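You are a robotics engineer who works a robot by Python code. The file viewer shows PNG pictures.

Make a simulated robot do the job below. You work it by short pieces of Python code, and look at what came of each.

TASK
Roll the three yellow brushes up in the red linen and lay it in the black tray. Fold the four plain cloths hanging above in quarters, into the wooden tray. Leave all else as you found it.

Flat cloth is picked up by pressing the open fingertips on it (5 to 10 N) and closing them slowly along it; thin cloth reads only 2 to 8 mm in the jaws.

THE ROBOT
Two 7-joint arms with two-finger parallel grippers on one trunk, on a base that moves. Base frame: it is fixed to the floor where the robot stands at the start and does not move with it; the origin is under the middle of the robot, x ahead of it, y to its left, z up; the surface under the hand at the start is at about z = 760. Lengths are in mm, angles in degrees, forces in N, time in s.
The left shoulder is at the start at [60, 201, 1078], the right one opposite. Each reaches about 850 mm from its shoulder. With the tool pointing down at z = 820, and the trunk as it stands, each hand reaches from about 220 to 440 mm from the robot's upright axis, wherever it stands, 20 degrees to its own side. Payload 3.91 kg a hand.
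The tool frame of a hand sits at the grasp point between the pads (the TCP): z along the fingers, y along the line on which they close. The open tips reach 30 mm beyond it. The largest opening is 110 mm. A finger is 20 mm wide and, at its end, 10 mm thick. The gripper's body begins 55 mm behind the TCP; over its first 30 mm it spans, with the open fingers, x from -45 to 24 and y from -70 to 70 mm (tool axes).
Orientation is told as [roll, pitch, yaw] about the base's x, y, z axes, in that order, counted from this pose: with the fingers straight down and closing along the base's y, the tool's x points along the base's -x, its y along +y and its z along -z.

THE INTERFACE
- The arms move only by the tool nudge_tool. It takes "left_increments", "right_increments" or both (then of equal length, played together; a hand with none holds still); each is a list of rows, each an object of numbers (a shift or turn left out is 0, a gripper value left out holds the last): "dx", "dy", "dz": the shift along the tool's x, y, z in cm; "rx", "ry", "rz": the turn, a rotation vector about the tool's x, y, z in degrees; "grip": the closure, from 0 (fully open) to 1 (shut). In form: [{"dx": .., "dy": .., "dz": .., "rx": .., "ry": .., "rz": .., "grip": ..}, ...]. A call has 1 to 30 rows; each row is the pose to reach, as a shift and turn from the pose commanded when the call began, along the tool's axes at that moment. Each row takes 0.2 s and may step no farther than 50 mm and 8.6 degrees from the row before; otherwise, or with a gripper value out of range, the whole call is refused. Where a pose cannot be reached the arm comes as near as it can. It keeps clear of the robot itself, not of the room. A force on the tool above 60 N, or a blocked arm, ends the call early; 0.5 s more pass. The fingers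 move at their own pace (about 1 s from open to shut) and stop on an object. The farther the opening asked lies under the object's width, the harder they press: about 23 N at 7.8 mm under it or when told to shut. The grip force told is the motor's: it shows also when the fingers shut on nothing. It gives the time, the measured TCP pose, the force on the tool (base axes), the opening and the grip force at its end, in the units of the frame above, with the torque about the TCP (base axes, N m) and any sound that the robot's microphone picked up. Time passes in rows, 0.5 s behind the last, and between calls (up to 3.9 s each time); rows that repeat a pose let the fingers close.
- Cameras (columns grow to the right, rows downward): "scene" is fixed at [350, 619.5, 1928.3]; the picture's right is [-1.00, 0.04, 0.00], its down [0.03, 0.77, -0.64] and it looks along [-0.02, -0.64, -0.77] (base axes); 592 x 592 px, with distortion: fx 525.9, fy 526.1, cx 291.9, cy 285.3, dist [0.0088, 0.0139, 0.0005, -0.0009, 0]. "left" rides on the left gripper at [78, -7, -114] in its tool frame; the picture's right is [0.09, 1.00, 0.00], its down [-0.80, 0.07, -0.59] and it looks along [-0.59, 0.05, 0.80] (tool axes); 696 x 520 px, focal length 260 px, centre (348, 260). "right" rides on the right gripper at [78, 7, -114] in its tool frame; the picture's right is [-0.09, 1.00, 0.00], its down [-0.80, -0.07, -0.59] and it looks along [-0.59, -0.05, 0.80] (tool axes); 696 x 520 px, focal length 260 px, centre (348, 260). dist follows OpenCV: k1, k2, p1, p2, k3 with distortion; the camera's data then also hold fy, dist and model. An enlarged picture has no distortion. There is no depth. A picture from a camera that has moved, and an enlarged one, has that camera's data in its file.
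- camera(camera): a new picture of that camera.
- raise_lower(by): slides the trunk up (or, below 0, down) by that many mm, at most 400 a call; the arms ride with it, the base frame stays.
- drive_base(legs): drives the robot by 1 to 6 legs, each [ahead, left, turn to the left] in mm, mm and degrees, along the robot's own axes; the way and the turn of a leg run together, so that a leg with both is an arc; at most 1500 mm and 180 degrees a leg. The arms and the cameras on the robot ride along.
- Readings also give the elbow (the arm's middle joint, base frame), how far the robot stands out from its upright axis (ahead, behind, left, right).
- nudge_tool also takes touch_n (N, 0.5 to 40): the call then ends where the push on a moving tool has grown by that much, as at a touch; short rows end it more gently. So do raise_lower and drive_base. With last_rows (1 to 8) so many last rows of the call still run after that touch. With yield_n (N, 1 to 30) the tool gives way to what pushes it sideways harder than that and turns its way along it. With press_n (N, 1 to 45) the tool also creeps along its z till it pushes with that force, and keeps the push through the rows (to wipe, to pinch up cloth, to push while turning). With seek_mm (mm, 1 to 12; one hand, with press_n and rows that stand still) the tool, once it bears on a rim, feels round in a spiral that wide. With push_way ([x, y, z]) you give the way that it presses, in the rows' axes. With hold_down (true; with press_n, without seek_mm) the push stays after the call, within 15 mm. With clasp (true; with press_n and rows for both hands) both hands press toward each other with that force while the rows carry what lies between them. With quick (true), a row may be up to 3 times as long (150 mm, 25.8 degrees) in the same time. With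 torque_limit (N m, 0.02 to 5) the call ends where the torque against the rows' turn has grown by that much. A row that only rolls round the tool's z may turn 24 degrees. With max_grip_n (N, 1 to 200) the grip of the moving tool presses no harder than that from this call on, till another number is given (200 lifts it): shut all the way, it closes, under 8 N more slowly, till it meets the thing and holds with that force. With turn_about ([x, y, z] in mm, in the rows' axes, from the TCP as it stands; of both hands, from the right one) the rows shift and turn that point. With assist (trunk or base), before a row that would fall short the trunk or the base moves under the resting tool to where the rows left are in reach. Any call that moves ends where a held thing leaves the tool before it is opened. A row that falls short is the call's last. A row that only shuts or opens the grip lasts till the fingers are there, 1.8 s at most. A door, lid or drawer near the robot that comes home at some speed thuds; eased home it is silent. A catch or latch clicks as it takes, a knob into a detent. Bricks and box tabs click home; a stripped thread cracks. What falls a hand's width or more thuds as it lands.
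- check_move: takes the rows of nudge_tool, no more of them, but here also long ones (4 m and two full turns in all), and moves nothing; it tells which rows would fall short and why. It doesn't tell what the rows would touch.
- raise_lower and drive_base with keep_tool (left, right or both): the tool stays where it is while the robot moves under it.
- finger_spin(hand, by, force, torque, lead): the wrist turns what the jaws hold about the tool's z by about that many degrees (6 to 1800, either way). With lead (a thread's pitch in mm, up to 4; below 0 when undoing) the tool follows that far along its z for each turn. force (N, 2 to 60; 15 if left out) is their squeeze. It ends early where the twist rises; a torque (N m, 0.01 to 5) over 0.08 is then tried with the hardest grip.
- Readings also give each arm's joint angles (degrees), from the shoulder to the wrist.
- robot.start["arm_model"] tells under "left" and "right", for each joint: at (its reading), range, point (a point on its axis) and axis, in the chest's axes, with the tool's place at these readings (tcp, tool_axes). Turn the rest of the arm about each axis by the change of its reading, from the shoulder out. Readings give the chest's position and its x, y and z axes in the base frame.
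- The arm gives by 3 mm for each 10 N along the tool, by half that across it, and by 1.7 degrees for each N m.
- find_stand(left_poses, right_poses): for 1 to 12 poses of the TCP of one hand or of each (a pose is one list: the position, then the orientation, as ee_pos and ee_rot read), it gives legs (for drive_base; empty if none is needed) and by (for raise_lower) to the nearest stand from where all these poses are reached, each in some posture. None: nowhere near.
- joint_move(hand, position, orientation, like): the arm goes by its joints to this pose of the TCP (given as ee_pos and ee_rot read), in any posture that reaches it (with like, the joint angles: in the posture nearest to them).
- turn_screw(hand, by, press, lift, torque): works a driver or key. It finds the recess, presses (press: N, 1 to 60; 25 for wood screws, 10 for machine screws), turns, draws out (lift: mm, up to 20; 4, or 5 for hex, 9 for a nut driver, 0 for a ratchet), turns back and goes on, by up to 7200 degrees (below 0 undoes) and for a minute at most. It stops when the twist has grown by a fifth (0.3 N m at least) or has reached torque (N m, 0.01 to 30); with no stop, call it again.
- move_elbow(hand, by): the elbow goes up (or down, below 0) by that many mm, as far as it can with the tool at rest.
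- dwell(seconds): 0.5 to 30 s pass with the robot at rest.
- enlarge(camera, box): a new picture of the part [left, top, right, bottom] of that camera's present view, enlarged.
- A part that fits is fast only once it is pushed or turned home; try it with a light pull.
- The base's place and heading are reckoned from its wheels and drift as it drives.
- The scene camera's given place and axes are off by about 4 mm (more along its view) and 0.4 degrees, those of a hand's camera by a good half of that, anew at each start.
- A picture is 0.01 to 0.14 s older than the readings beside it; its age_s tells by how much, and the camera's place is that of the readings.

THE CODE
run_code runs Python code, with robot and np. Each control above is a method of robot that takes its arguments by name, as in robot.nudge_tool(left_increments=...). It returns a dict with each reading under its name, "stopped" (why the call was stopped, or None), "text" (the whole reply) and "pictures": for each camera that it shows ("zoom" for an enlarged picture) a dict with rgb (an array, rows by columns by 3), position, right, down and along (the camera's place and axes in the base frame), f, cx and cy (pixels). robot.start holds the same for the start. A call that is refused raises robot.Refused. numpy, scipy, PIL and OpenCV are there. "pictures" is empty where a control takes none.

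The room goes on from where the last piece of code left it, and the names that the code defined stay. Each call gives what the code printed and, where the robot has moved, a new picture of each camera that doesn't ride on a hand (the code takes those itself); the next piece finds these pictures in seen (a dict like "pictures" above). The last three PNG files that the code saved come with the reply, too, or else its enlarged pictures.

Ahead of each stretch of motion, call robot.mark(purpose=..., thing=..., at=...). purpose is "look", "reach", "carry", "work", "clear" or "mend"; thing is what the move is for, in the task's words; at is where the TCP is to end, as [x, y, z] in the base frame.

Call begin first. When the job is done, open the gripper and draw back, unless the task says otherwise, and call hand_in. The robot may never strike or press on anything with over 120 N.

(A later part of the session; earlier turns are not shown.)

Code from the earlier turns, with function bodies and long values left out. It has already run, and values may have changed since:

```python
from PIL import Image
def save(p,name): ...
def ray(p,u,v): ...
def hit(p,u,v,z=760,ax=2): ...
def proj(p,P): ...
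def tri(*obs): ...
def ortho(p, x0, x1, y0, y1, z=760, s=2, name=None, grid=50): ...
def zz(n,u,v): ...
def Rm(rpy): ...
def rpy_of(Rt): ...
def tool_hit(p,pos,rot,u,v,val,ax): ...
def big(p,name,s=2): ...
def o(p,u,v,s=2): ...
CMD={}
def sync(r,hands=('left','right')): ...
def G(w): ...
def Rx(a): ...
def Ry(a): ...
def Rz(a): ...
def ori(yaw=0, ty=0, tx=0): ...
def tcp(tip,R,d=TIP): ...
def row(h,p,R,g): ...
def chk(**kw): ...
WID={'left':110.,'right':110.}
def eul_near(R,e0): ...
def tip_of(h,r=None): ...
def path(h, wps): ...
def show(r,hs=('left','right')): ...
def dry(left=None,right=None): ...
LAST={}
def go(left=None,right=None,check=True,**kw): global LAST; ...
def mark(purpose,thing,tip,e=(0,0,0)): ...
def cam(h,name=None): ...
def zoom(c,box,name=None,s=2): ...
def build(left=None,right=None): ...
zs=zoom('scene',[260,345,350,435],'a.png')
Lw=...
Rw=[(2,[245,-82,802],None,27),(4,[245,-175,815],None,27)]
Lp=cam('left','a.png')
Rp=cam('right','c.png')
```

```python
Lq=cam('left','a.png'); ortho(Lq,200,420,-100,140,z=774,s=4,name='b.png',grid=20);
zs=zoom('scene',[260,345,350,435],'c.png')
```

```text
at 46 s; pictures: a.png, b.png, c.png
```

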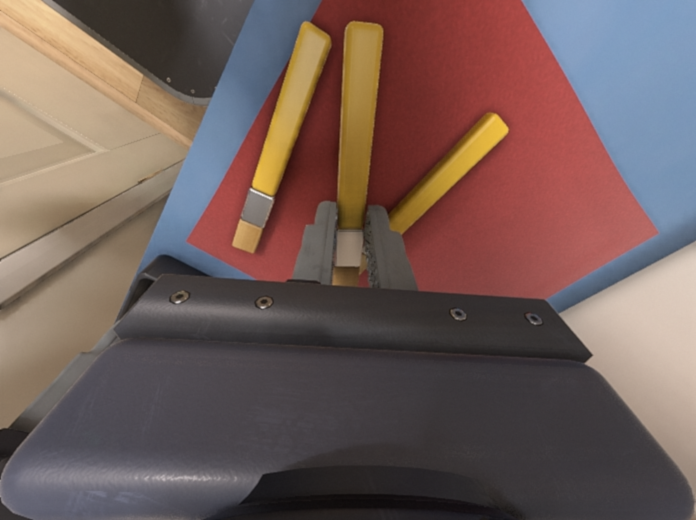

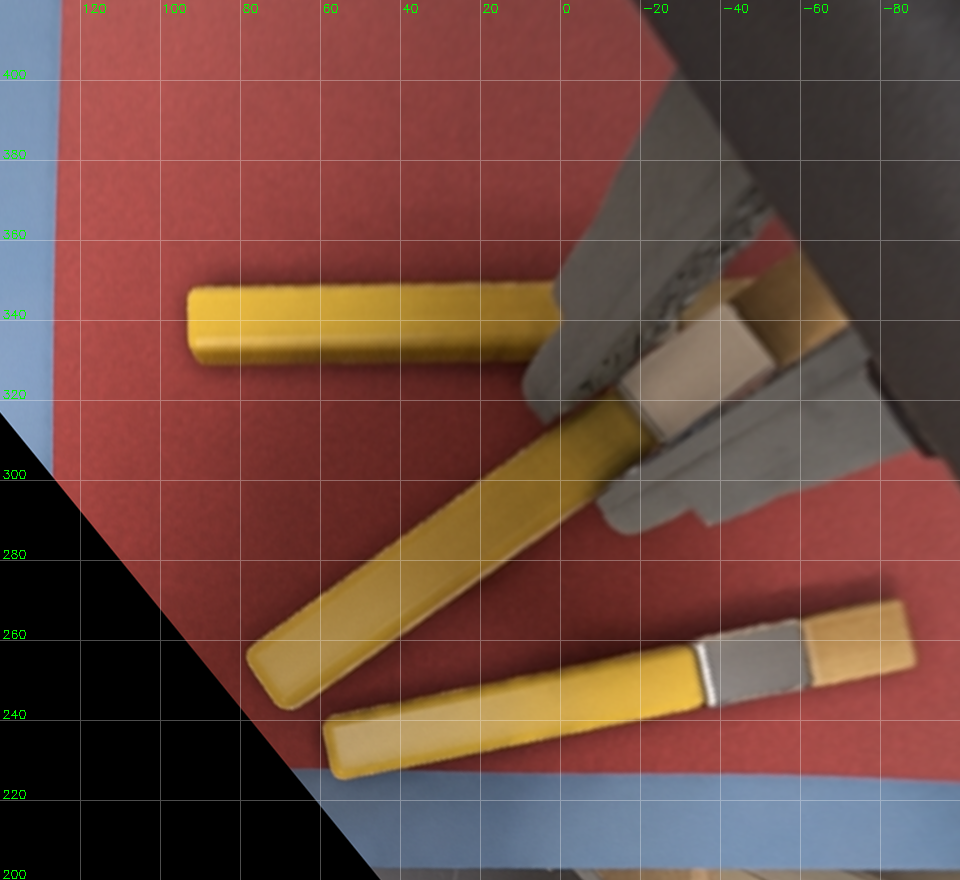

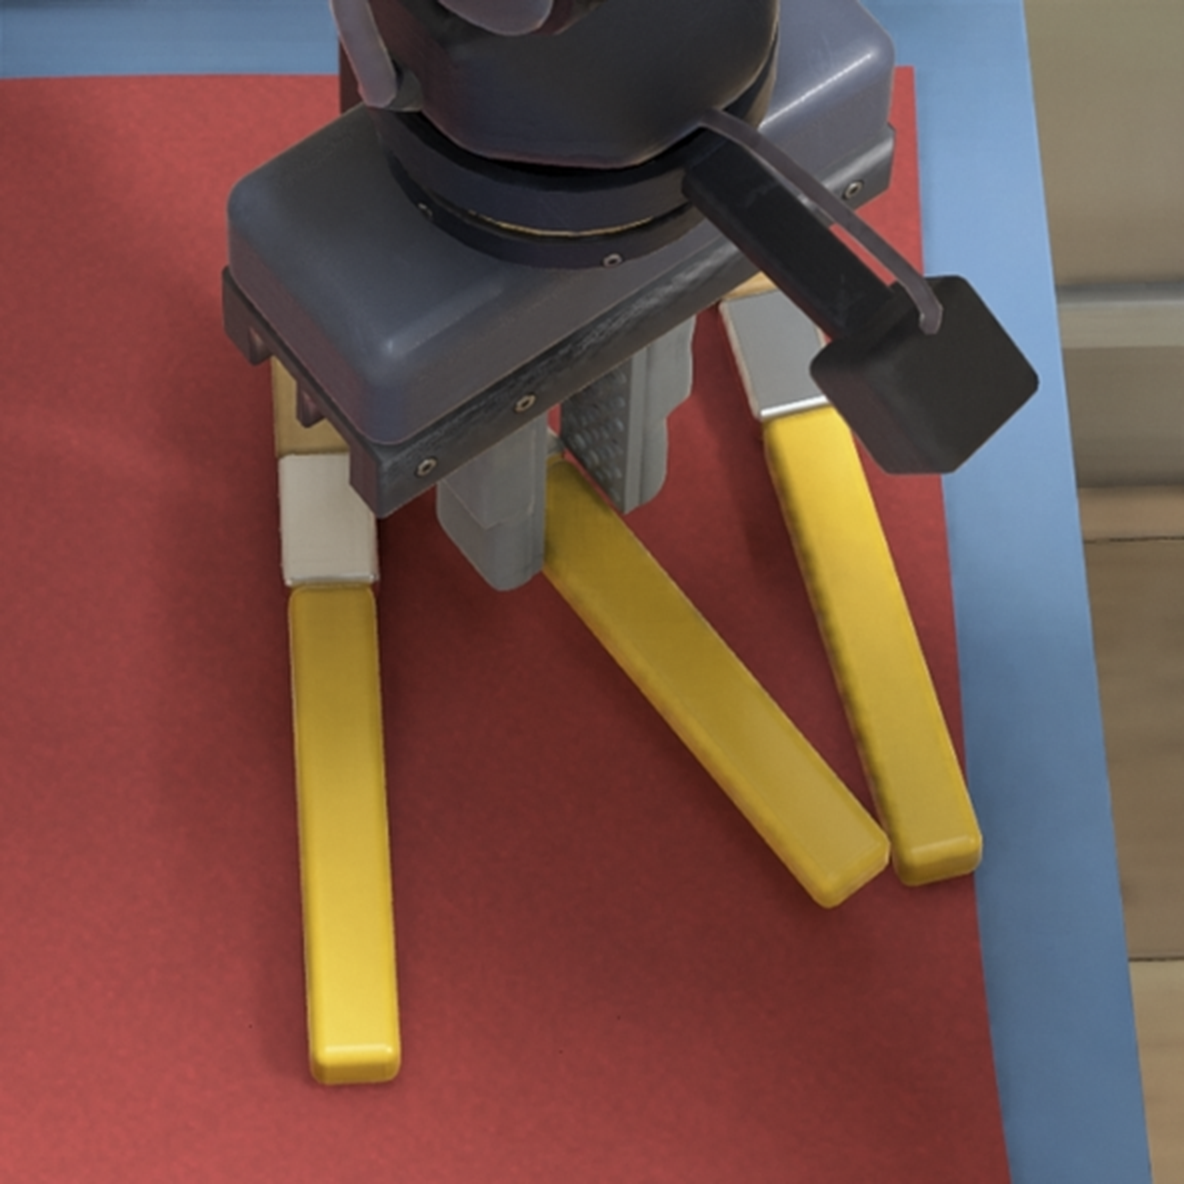

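```python
pl=np.array(LAST['left_ee_pos']);Rt=Rm(LAST['left_ee_rot'])
for nm,a,b in [('held end A',(347,27),(886,848)),('held end B',(381,29),(829,890)),('held ferrule',(339,229),(566,462)),('front end A',(497,113),(397,1050)),('front end B',(507,131),(313,1050)),('rear end A',(303,24),(977,840)),('rear end B',(330,42),(896,853))]:
    P,e=tri((Lq,*a),o(zs,*b)); print(nm,P,e,'tool',Rt.T@(P-pl))
zoom('left',[270,0,430,290],'a.png');
```

```text
held end A [246.2  65.1 806.8] [0.8, 0.8] tool [89.5 -8.  24.6]
held end B [257.   73.1 807.4] [0.7, 0.7] tool [90.1  5.5 24.1]
held ferrule [299.2  -9.9 810. ] [1.9, 1.9] tool [-2.2 -6.2 21. ]
front end A [332.2  90.2 782.8] [2.4, 2.4] tool [62.  77.3 48.5]
front end B [346.6  88.9 780. ] [3.0, 3.0] tool [52.9 88.6 51.3]
rear end A [228.6  54.9 788.3] [0.3, 0.3] tool [ 90.9 -28.3  43.2]
rear end B [242.6  57.5 789.4] [1.1, 1.1] tool [ 85.2 -15.2  42. ]
at 46 s; pictures: a.png
```

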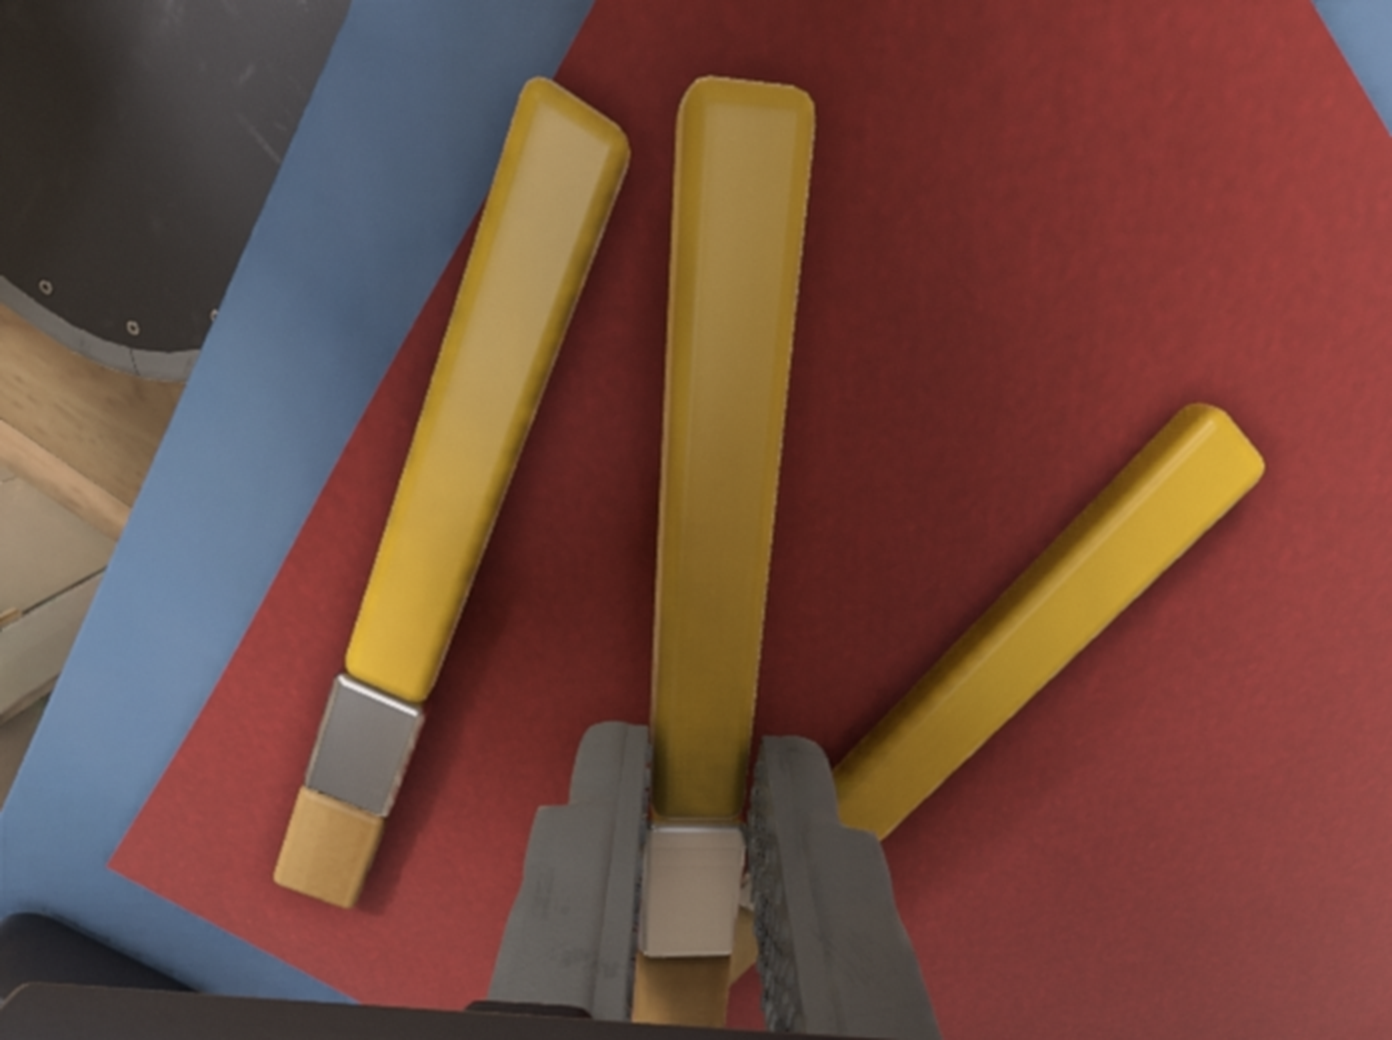

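```python
mark('mend','yellow brush',[360.5,-10,776],(-89.5,0,4))
r=go(left=[(6,[358,-10,800],(-89.5,0,4),None),(3,[360.5,-10,776],None,None)])
Lp=cam('left','a.png'); ortho(Lp,200,420,-100,140,z=774,s=4,name='b.png',grid=20);
```

```text
left: tip [359.9 -10.8 776.1] eul [-89.4  -0.1   4. ] F [-0.1  0.1  0. ] w 17.0 gf 23.3 elb [ 214.  153. 1223.] q [-18  69   9  78 -42  50 -36]
t 47.8 stopped: None chest z 1077.3
  >> ["left joints allow a turn about the tool's z of: [150.0, -270.0]"]
at 48 s; pictures: scene, a.png, b.png
```

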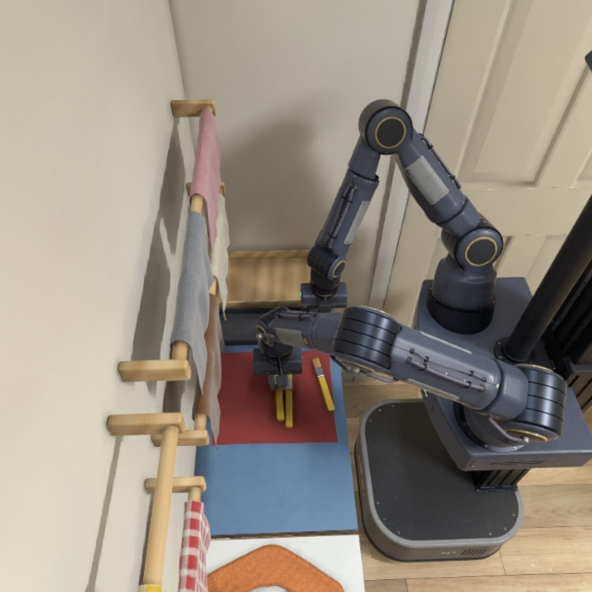

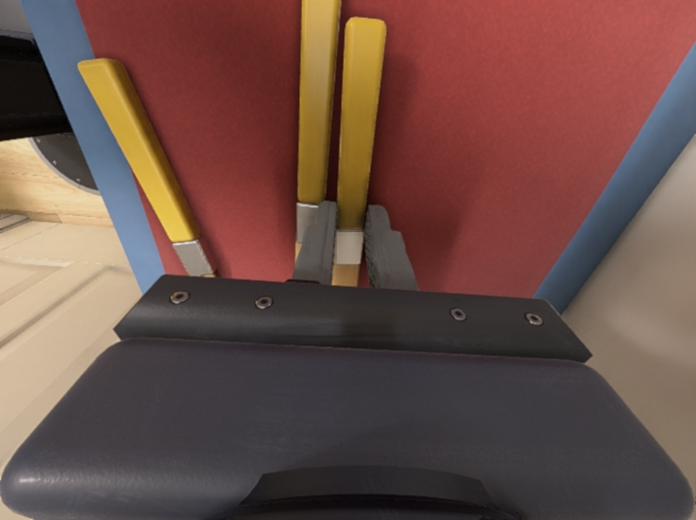

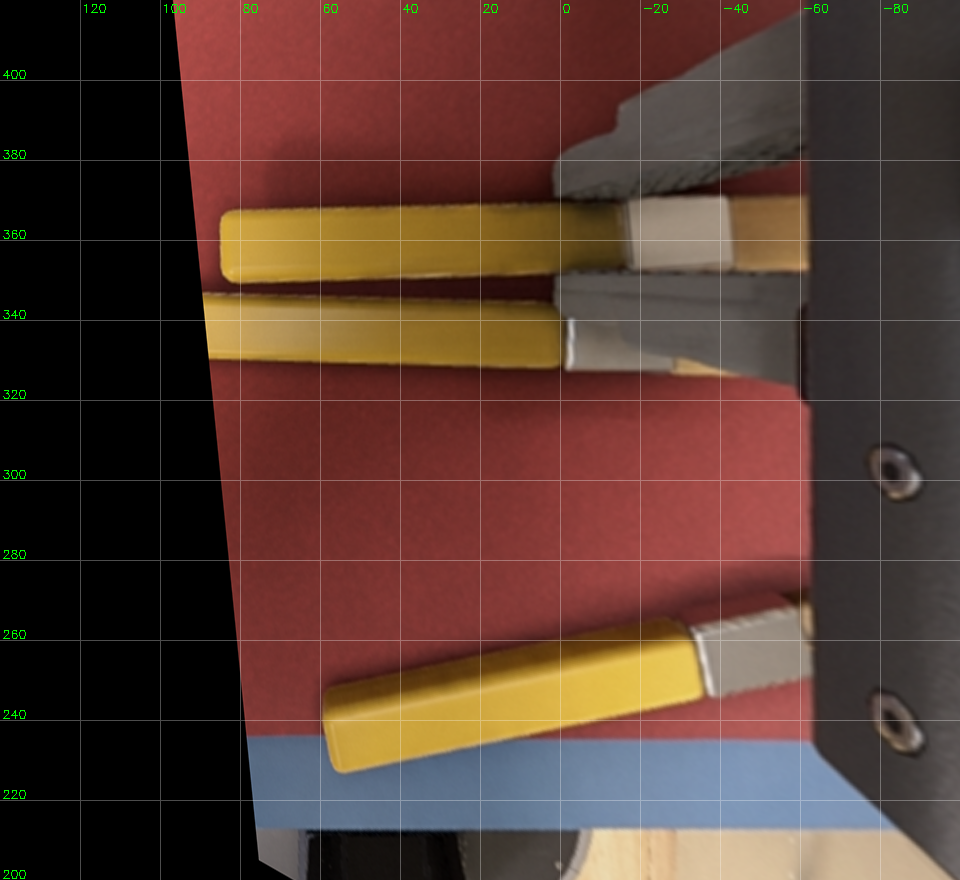

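```python
r=go(left=[(1,[357,-8,776],(-92,0,4),None),(1,None,None,30),(2,[352,-9,797],None,32),(5,[250,-14,797],(-79,0,0),38),(3,[247,-15,767],(-78.7,0,0),36)])
Lp=cam('left','a.png'); ortho(Lp,200,420,-100,140,z=774,s=4,name='b.png',grid=20);
```

```text
left: tip [246.6 -15.5 767.8] eul [-78.8  -0.1   0.1] F [ 0.  -0.1  0.2] w 37.1 gf 0.0 elb [ 182.  133. 1271.] q [-26  62   3 104 -43  31 -11]
t 50.8 stopped: None chest z 1077.4
  >> ["left joints allow a turn about the tool's z of: [180.0, -270.0]"]
at 51 s; pictures: scene, a.png, b.png
```

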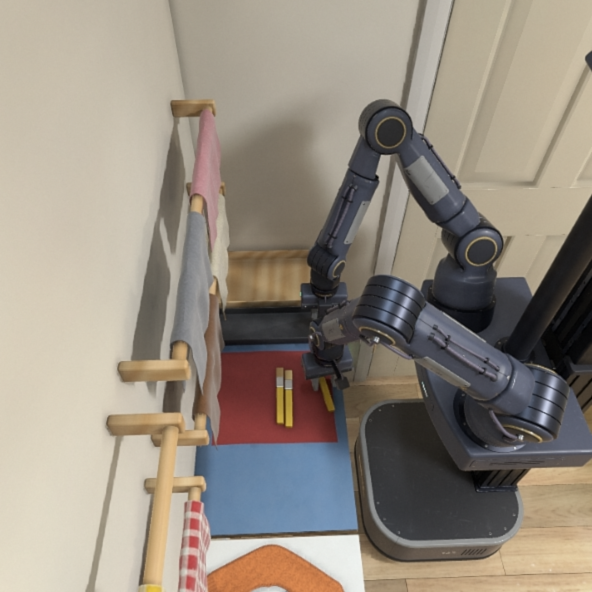

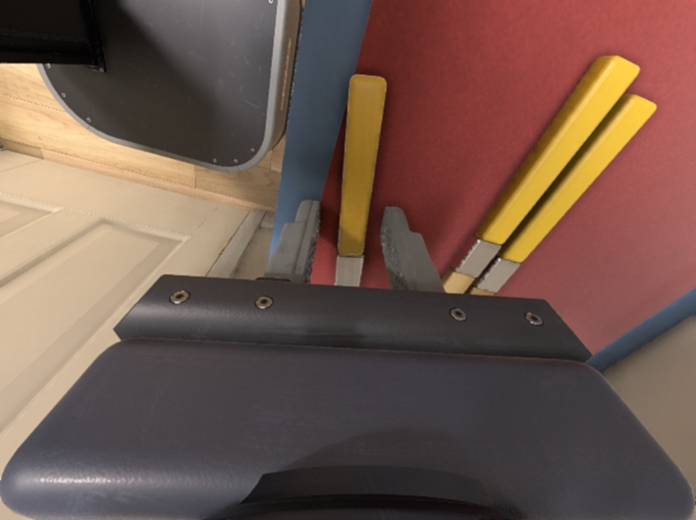

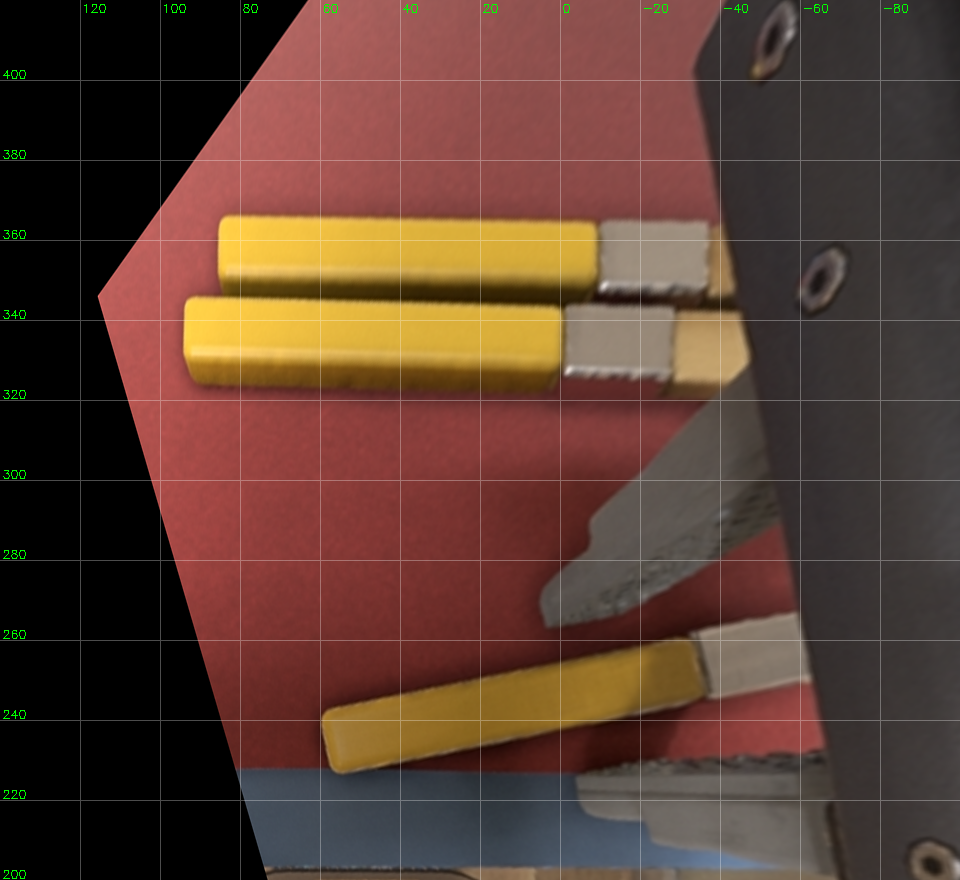

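```python
mark('mend','yellow brush',[316,9,776.5],(-91,0,0))
r=go(left=[(1,None,None,0),(2,[252,-13,793],None,None),(4,[314,8,795],(-91,0,0),None),(2,[316,9,776.5],None,None)])
Lp=cam('left','a.png'); ortho(Lp,200,420,-100,140,z=774,s=4,name='b.png',grid=20);
```

```text
left: tip [315.1   8.6 776.9] eul [-90.9  -0.1   0.3] F [-0.1  0.   0. ] w 15.0 gf 23.5 elb [ 203.  178. 1251.] q [-16  63   8  93 -44  40 -33]
t 53.5 stopped: None chest z 1077.4
  >> ["left joints allow a turn about the tool's z of: [150.0, -280.0]"]
at 53 s; pictures: scene, a.png, b.png
```

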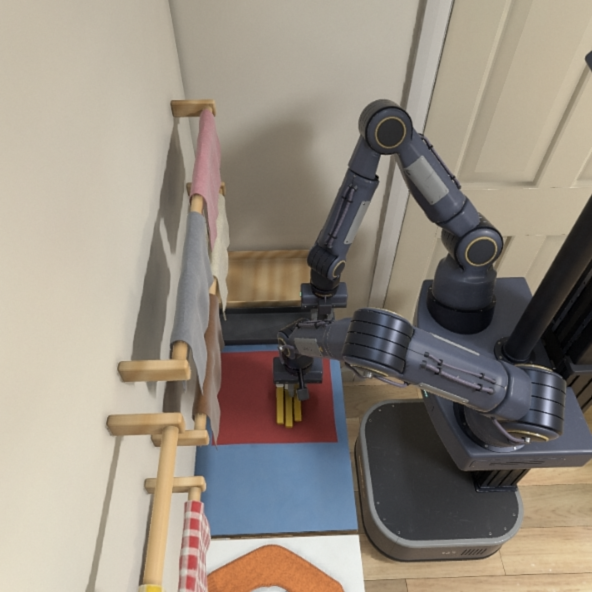

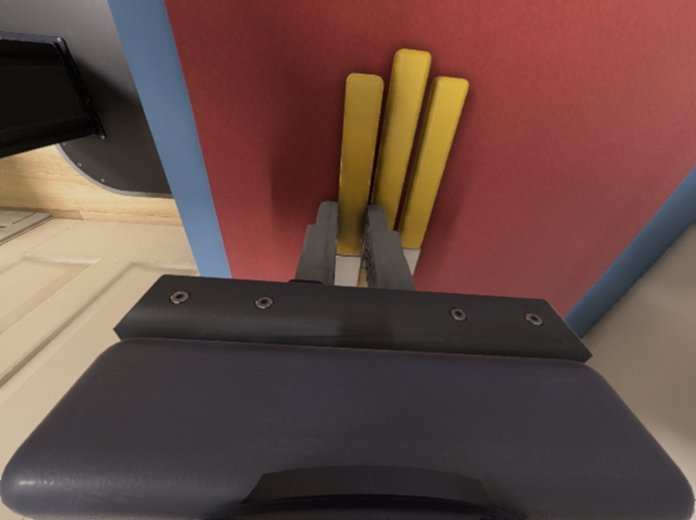

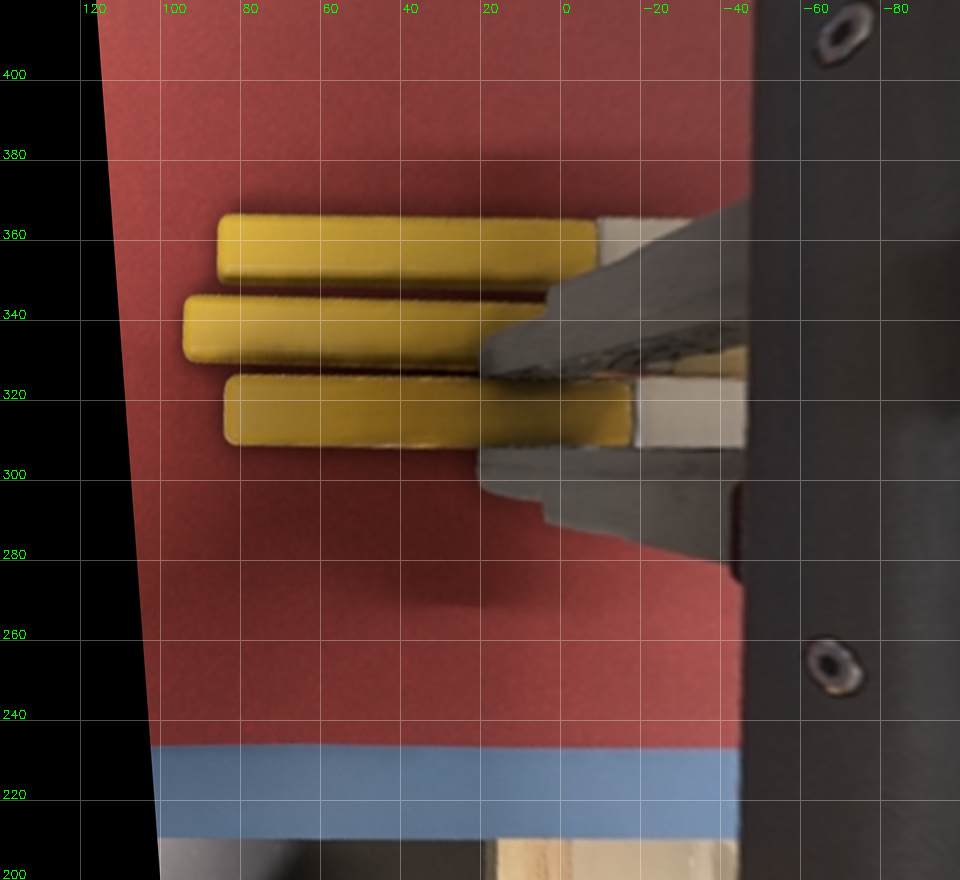

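```python
mark('reach','red linen',[247.5,78,765],(-90,0,0))
Lw=[(1,None,None,30),(2,[311,13,797],None,30),(4,[254,74,790],None,30),(3,[247.5,78,765],(-90,0,0),30)]
Rw=[(1,None,None,30),(2,[245,-165,812],None,30),(4,[247,-80,790],None,30),(3,[247.5,-72,765],(90,0,0),30)]
r=go(left=Lw,right=Rw)
def both(name='a.png'):
    global Lp,Rp
    Lp=cam('left');Rp=cam('right'); Image.fromarray(np.hstack([Lp['rgb'],Rp['rgb']])).save(name)
both(); zs=zoom('scene',[255,340,355,450],'c.png')
```

```text
left: tip [247.2  78.1 765.9] eul [-89.9   0.    0.2] F [0.2 0.2 0.2] w 29.9 gf 0.1 elb [ 184.  204. 1280.] q [-14  56   2 112 -52  27 -25]
right: tip [246.6 -71.7 765.7] eul [89.9 -0.   0.1] F [ 0.  -0.2 -0.2] w 29.9 gf 0.0 elb [ 180. -186. 1285.] q [-18  56  -2 112 -46  25 -29]
t 56.2 stopped: None chest z 1077.6
  >> ["left joints allow a turn about the tool's z of: [160.0, -300.0]", "right joints allow a turn about the tool's z of: [300.0, -160.0]"]
at 56 s; pictures: scene, a.png, c.png
```

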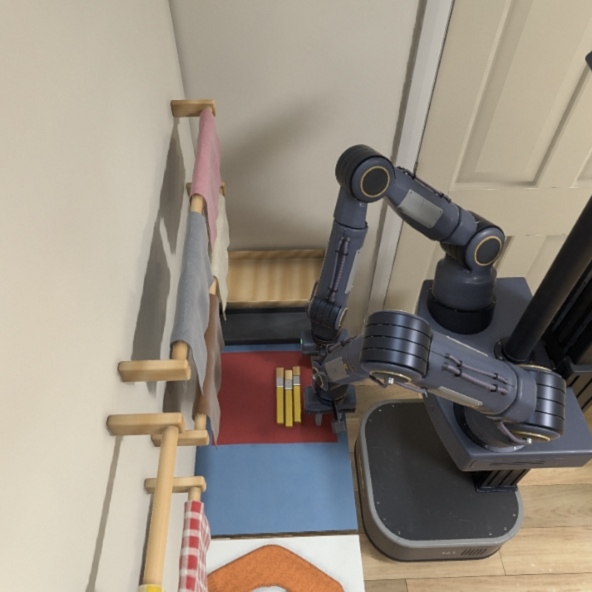

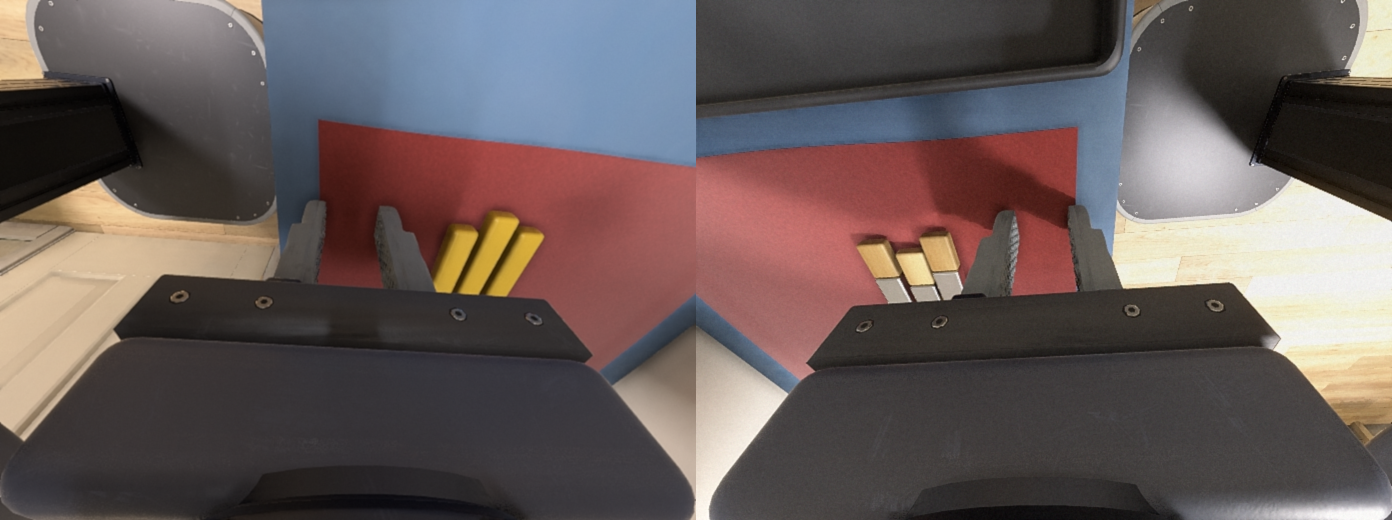

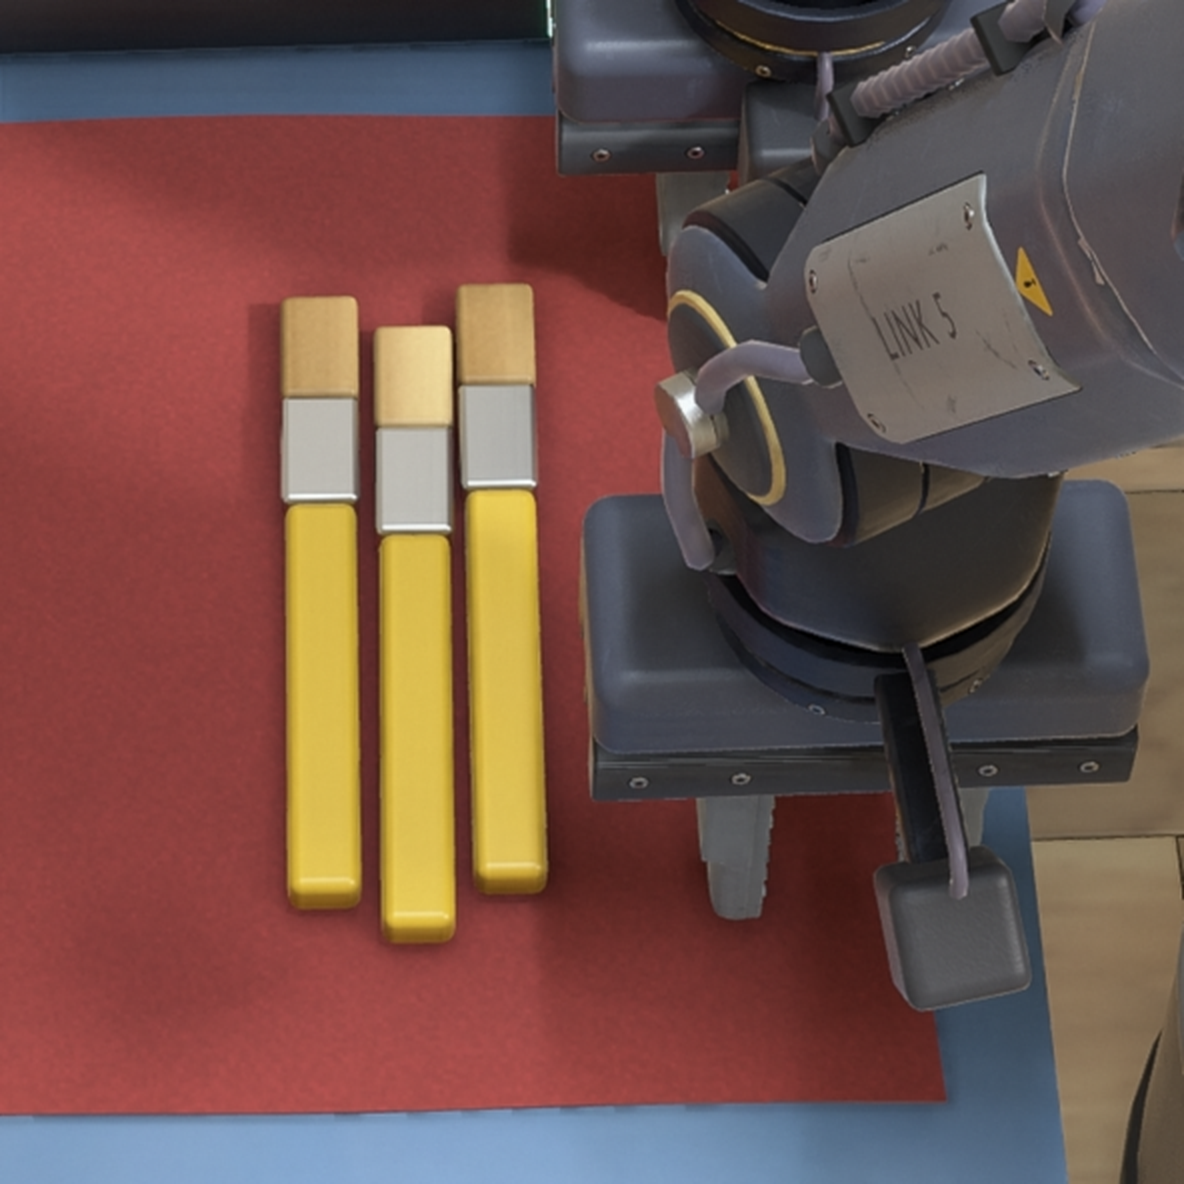

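```python
def pinch(hands,press=7,still=4,step=4.0):
    global LAST
    w0=WID[hands[0]]; ws=[w0]*still+list(np.arange(w0-step,3,-step))+[0]
    rows={h+'_increments':[dict(grip=G(w)) for w in ws] for h in hands}
    r=robot.nudge_tool(**rows,press_n=press); LAST=r
    for h in hands: WID[h]=0; sync(r,(h,)); CMD[h][2]=1.
    show(r,hands); return r
mark('work','red linen',[247.5,78,761],(-90,0,0))
r=pinch(('left','right'))
both(); zs=zoom('scene',[255,340,355,450],'c.png')
```

```text
left: tip [247.2  77.5 761.5] eul [-89.9  -0.1   0.2] F [-0.1  0.1  6.9] w 6.5 gf 2.4 elb [ 186.  201. 1277.] q [-14  56   1 112 -53  26 -25]
right: tip [246.9 -71.2 761.7] eul [90.1 -0.1  0.3] F [-0.7  1.   6.9] w 2.0 gf 22.3 elb [ 182. -185. 1282.] q [-18  57  -2 112 -46  24 -29]
t 63.7 stopped: None chest z 1077.7
  >> ['left_mean force: [-0.09, 0.13, 6.63]', 'right_mean force: [-0.58, 0.74, 6.54]', "left joints allow a turn about the tool's z of: [160.0, -300.0]", "right joints allow a turn about the tool's z of: [300.0, -160.0]"]
at 64 s; pictures: scene, a.png, c.png
```

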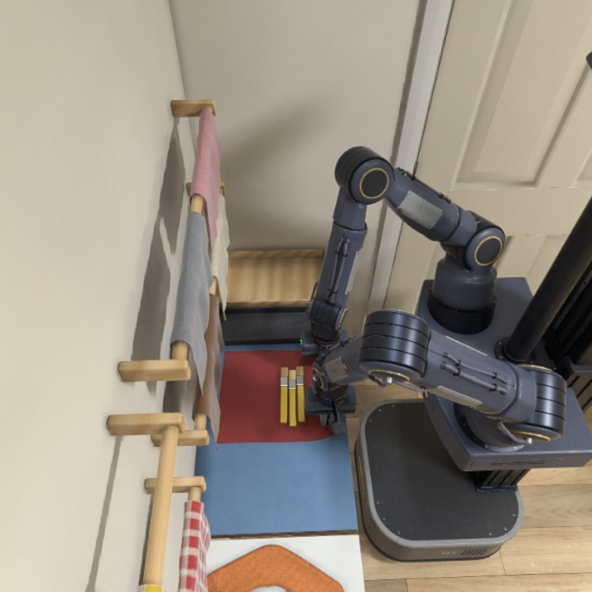

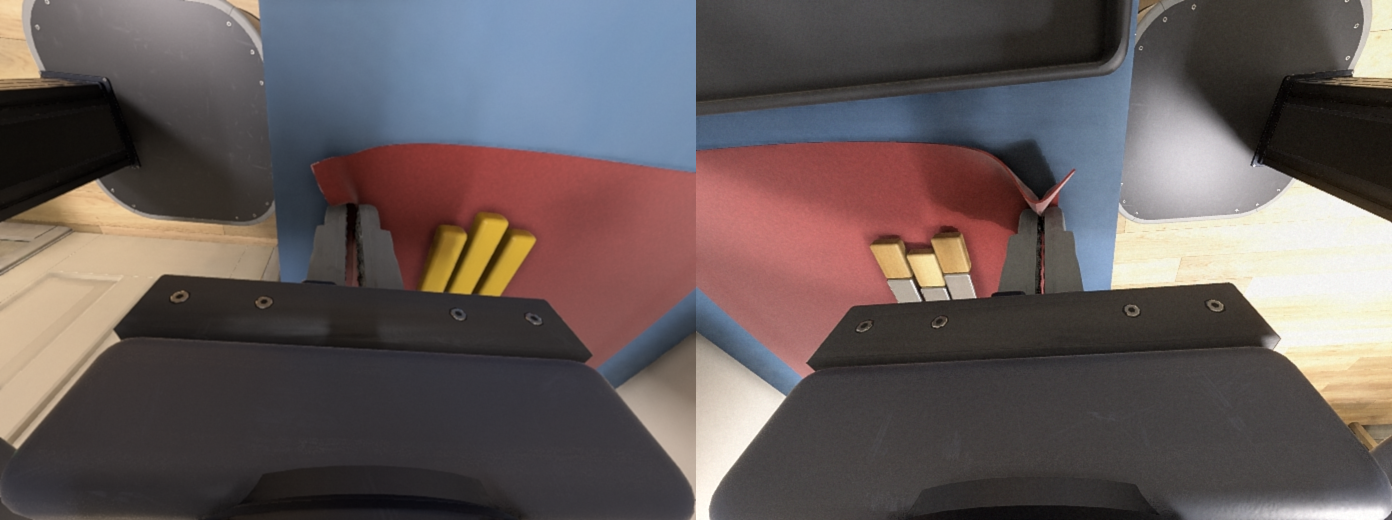

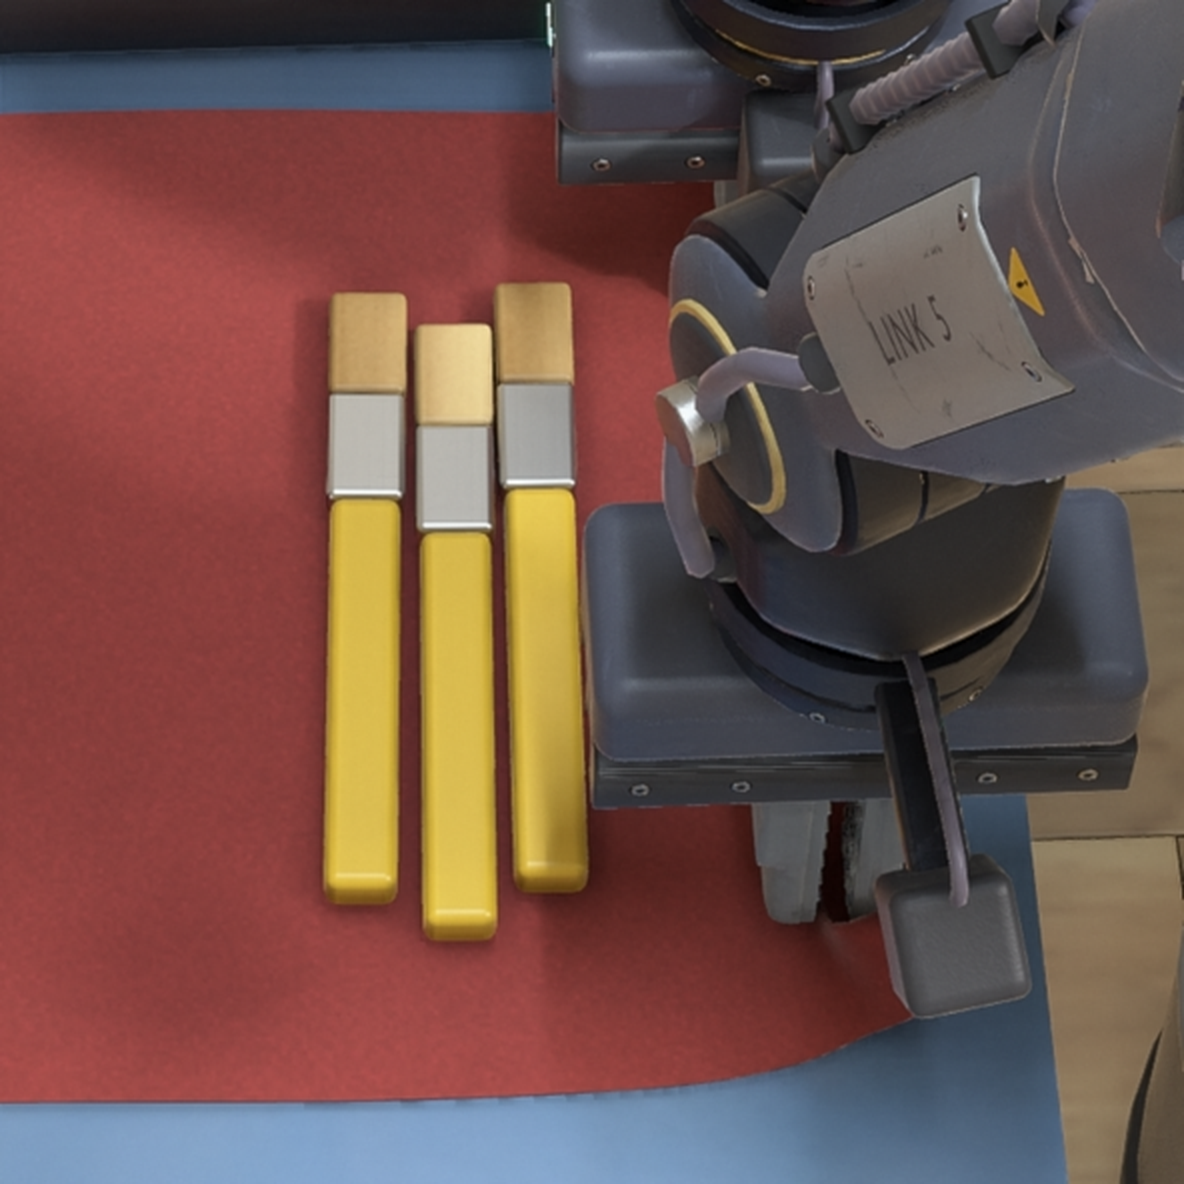

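```python
print(LAST['text'])
zoom('left',[270,110,450,300],'a.png');zoom('right',[250,110,430,300],'b.png');
```

```text
time_s: 63.7
left_ee_pos: [247.1, 77.4, 791.5]
left_ee_rot: [0.1, 0.2, -89.9]
left_wrist_force: [-0.1, 0.1, 6.9]
left_mean force: [-0.09, 0.13, 6.63]
left_ft_torque: [0.01, 0.06, 0.0]
left_width: 6.5
left_grasp_force: 2.4
left_joint angles: [-14.0, 56.3, 1.2, 112.1, -52.6, 26.3, -24.7]
left_elbow: [186.0, 201.0, 1277.0]
right_ee_pos: [246.8, -71.4, 791.7]
right_ee_rot: [-0.1, -0.3, 90.1]
right_wrist_force: [-0.7, 1.0, 6.9]
right_mean force: [-0.58, 0.74, 6.54]
right_ft_torque: [0.04, -0.01, 0.0]
right_width: 2.0
right_grasp_force: 22.3
right_joint angles: [-17.7, 56.7, -2.2, 111.8, -46.4, 23.9, -29.3]
right_elbow: [182.0, -185.0, 1282.0]
left joints allow a turn about the tool's z of: [160.0, -300.0]
right joints allow a turn about the tool's z of: [300.0, -160.0]
trunk travel left (down, up): [-522.0, 68.0]
robot x, y, heading: [-146.6, 1.9, 0.1]
stands out: [450.0, 290.0, 290.0, 290.0]
chest position: [-145.3, 0.3, 1077.7]
chest axes: [[1.0, -0.0014, -0.0016], [0.0014, 1.0, -0.0001], [0.0016, 0.0001, 1.0]]
at 64 s; pictures: a.png, b.png
```

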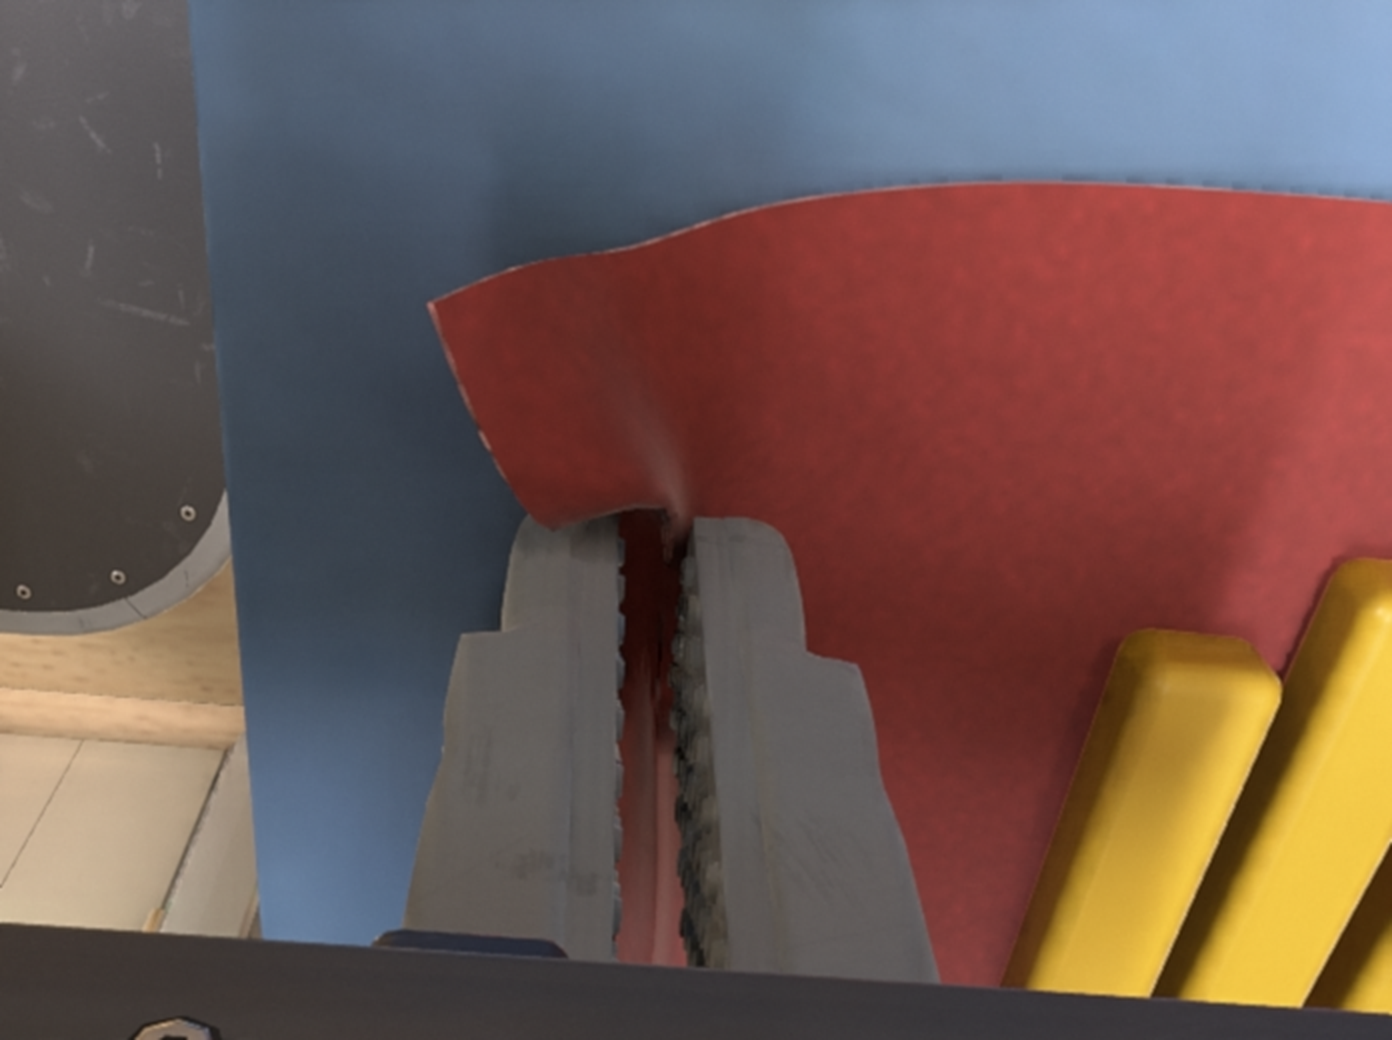

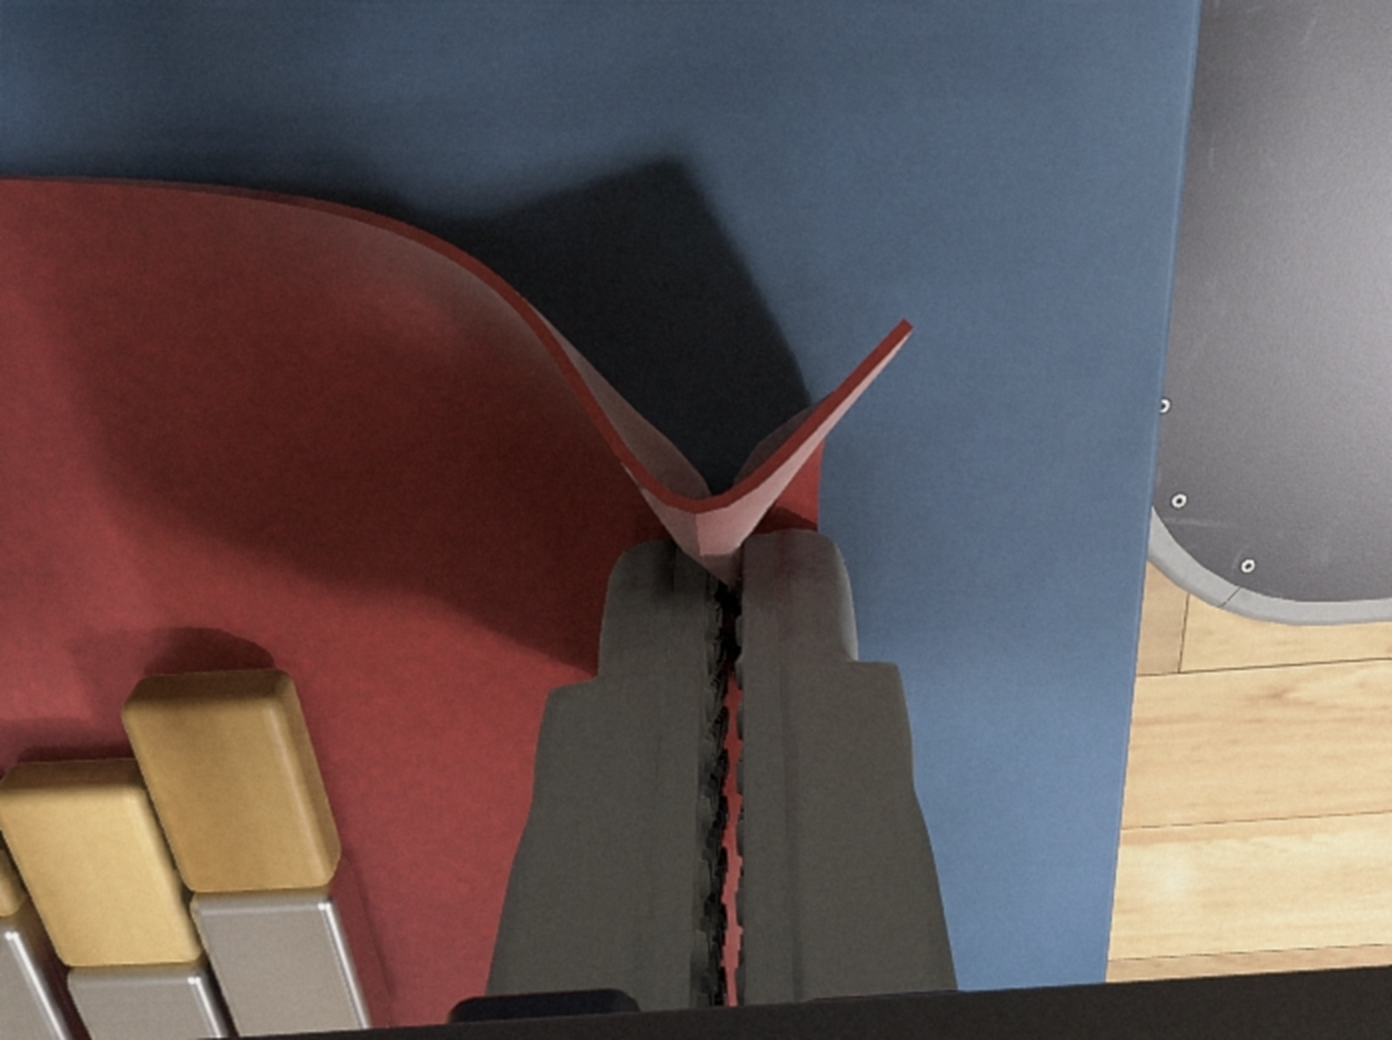

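```python
r=robot.nudge_tool(left_increments=[dict(grip=1.0)]); show(r)
```

```text
left: tip [247.2  77.5 761.5] eul [-89.9  -0.1   0.2] F [-0.1  0.2  7. ] w 6.5 gf 2.2 elb [ 186.  201. 1277.] q [-14  56   1 112 -53  26 -25]
right: tip [246.9 -71.2 761.7] eul [90.1 -0.1  0.3] F [-0.8  1.3  7. ] w 2.0 gf 22.6 elb [ 182. -185. 1282.] q [-18  57  -2 112 -46  24 -29]
t 64.0 stopped: None chest z 1077.7
  >> ['left_mean force: [0.05, 0.2, 7.04]', 'right_mean force: [-0.66, 1.14, 6.88]', "left joints allow a turn about the tool's z of: [160.0, -300.0]"]
at 64 s; pictures: scene
```

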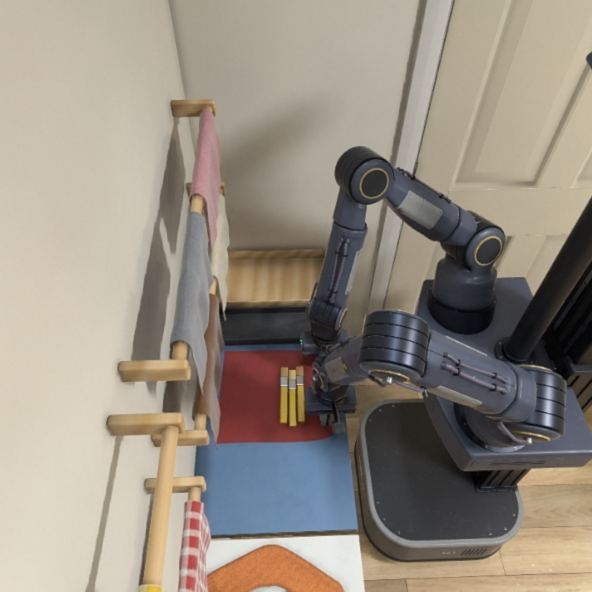

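```python
mark('mend','red linen',[247.2,77.5,761.5],(-90,0,0))
r=robot.nudge_tool(left_increments=[dict(grip=G(12.5)),dict(grip=1.0)]); show(r); LAST=r
zoom('left',[270,110,450,300],'a.png');
```

```text
left: tip [247.4  77.7 761.7] eul [-89.9   0.1   0.1] F [-0.2 -0.3  1.8] w 2.0 gf 23.3 elb [ 187.  203. 1277.] q [-14  56   2 112 -52  27 -25]
right: tip [246.9 -71.3 761.7] eul [90.1 -0.1  0.3] F [-0.6  1.2  6.8] w 2.0 gf 22.7 elb [ 182. -185. 1282.] q [-18  57  -2 112 -46  24 -29]
t 65.8 stopped: None chest z 1077.7
  >> ['left_mean force: [0.17, -0.31, 1.46]', 'right_mean force: [-0.77, 1.13, 6.74]', "left joints allow a turn about the tool's z of: [160.0, -300.0]"]
at 66 s; pictures: scene, a.png
```

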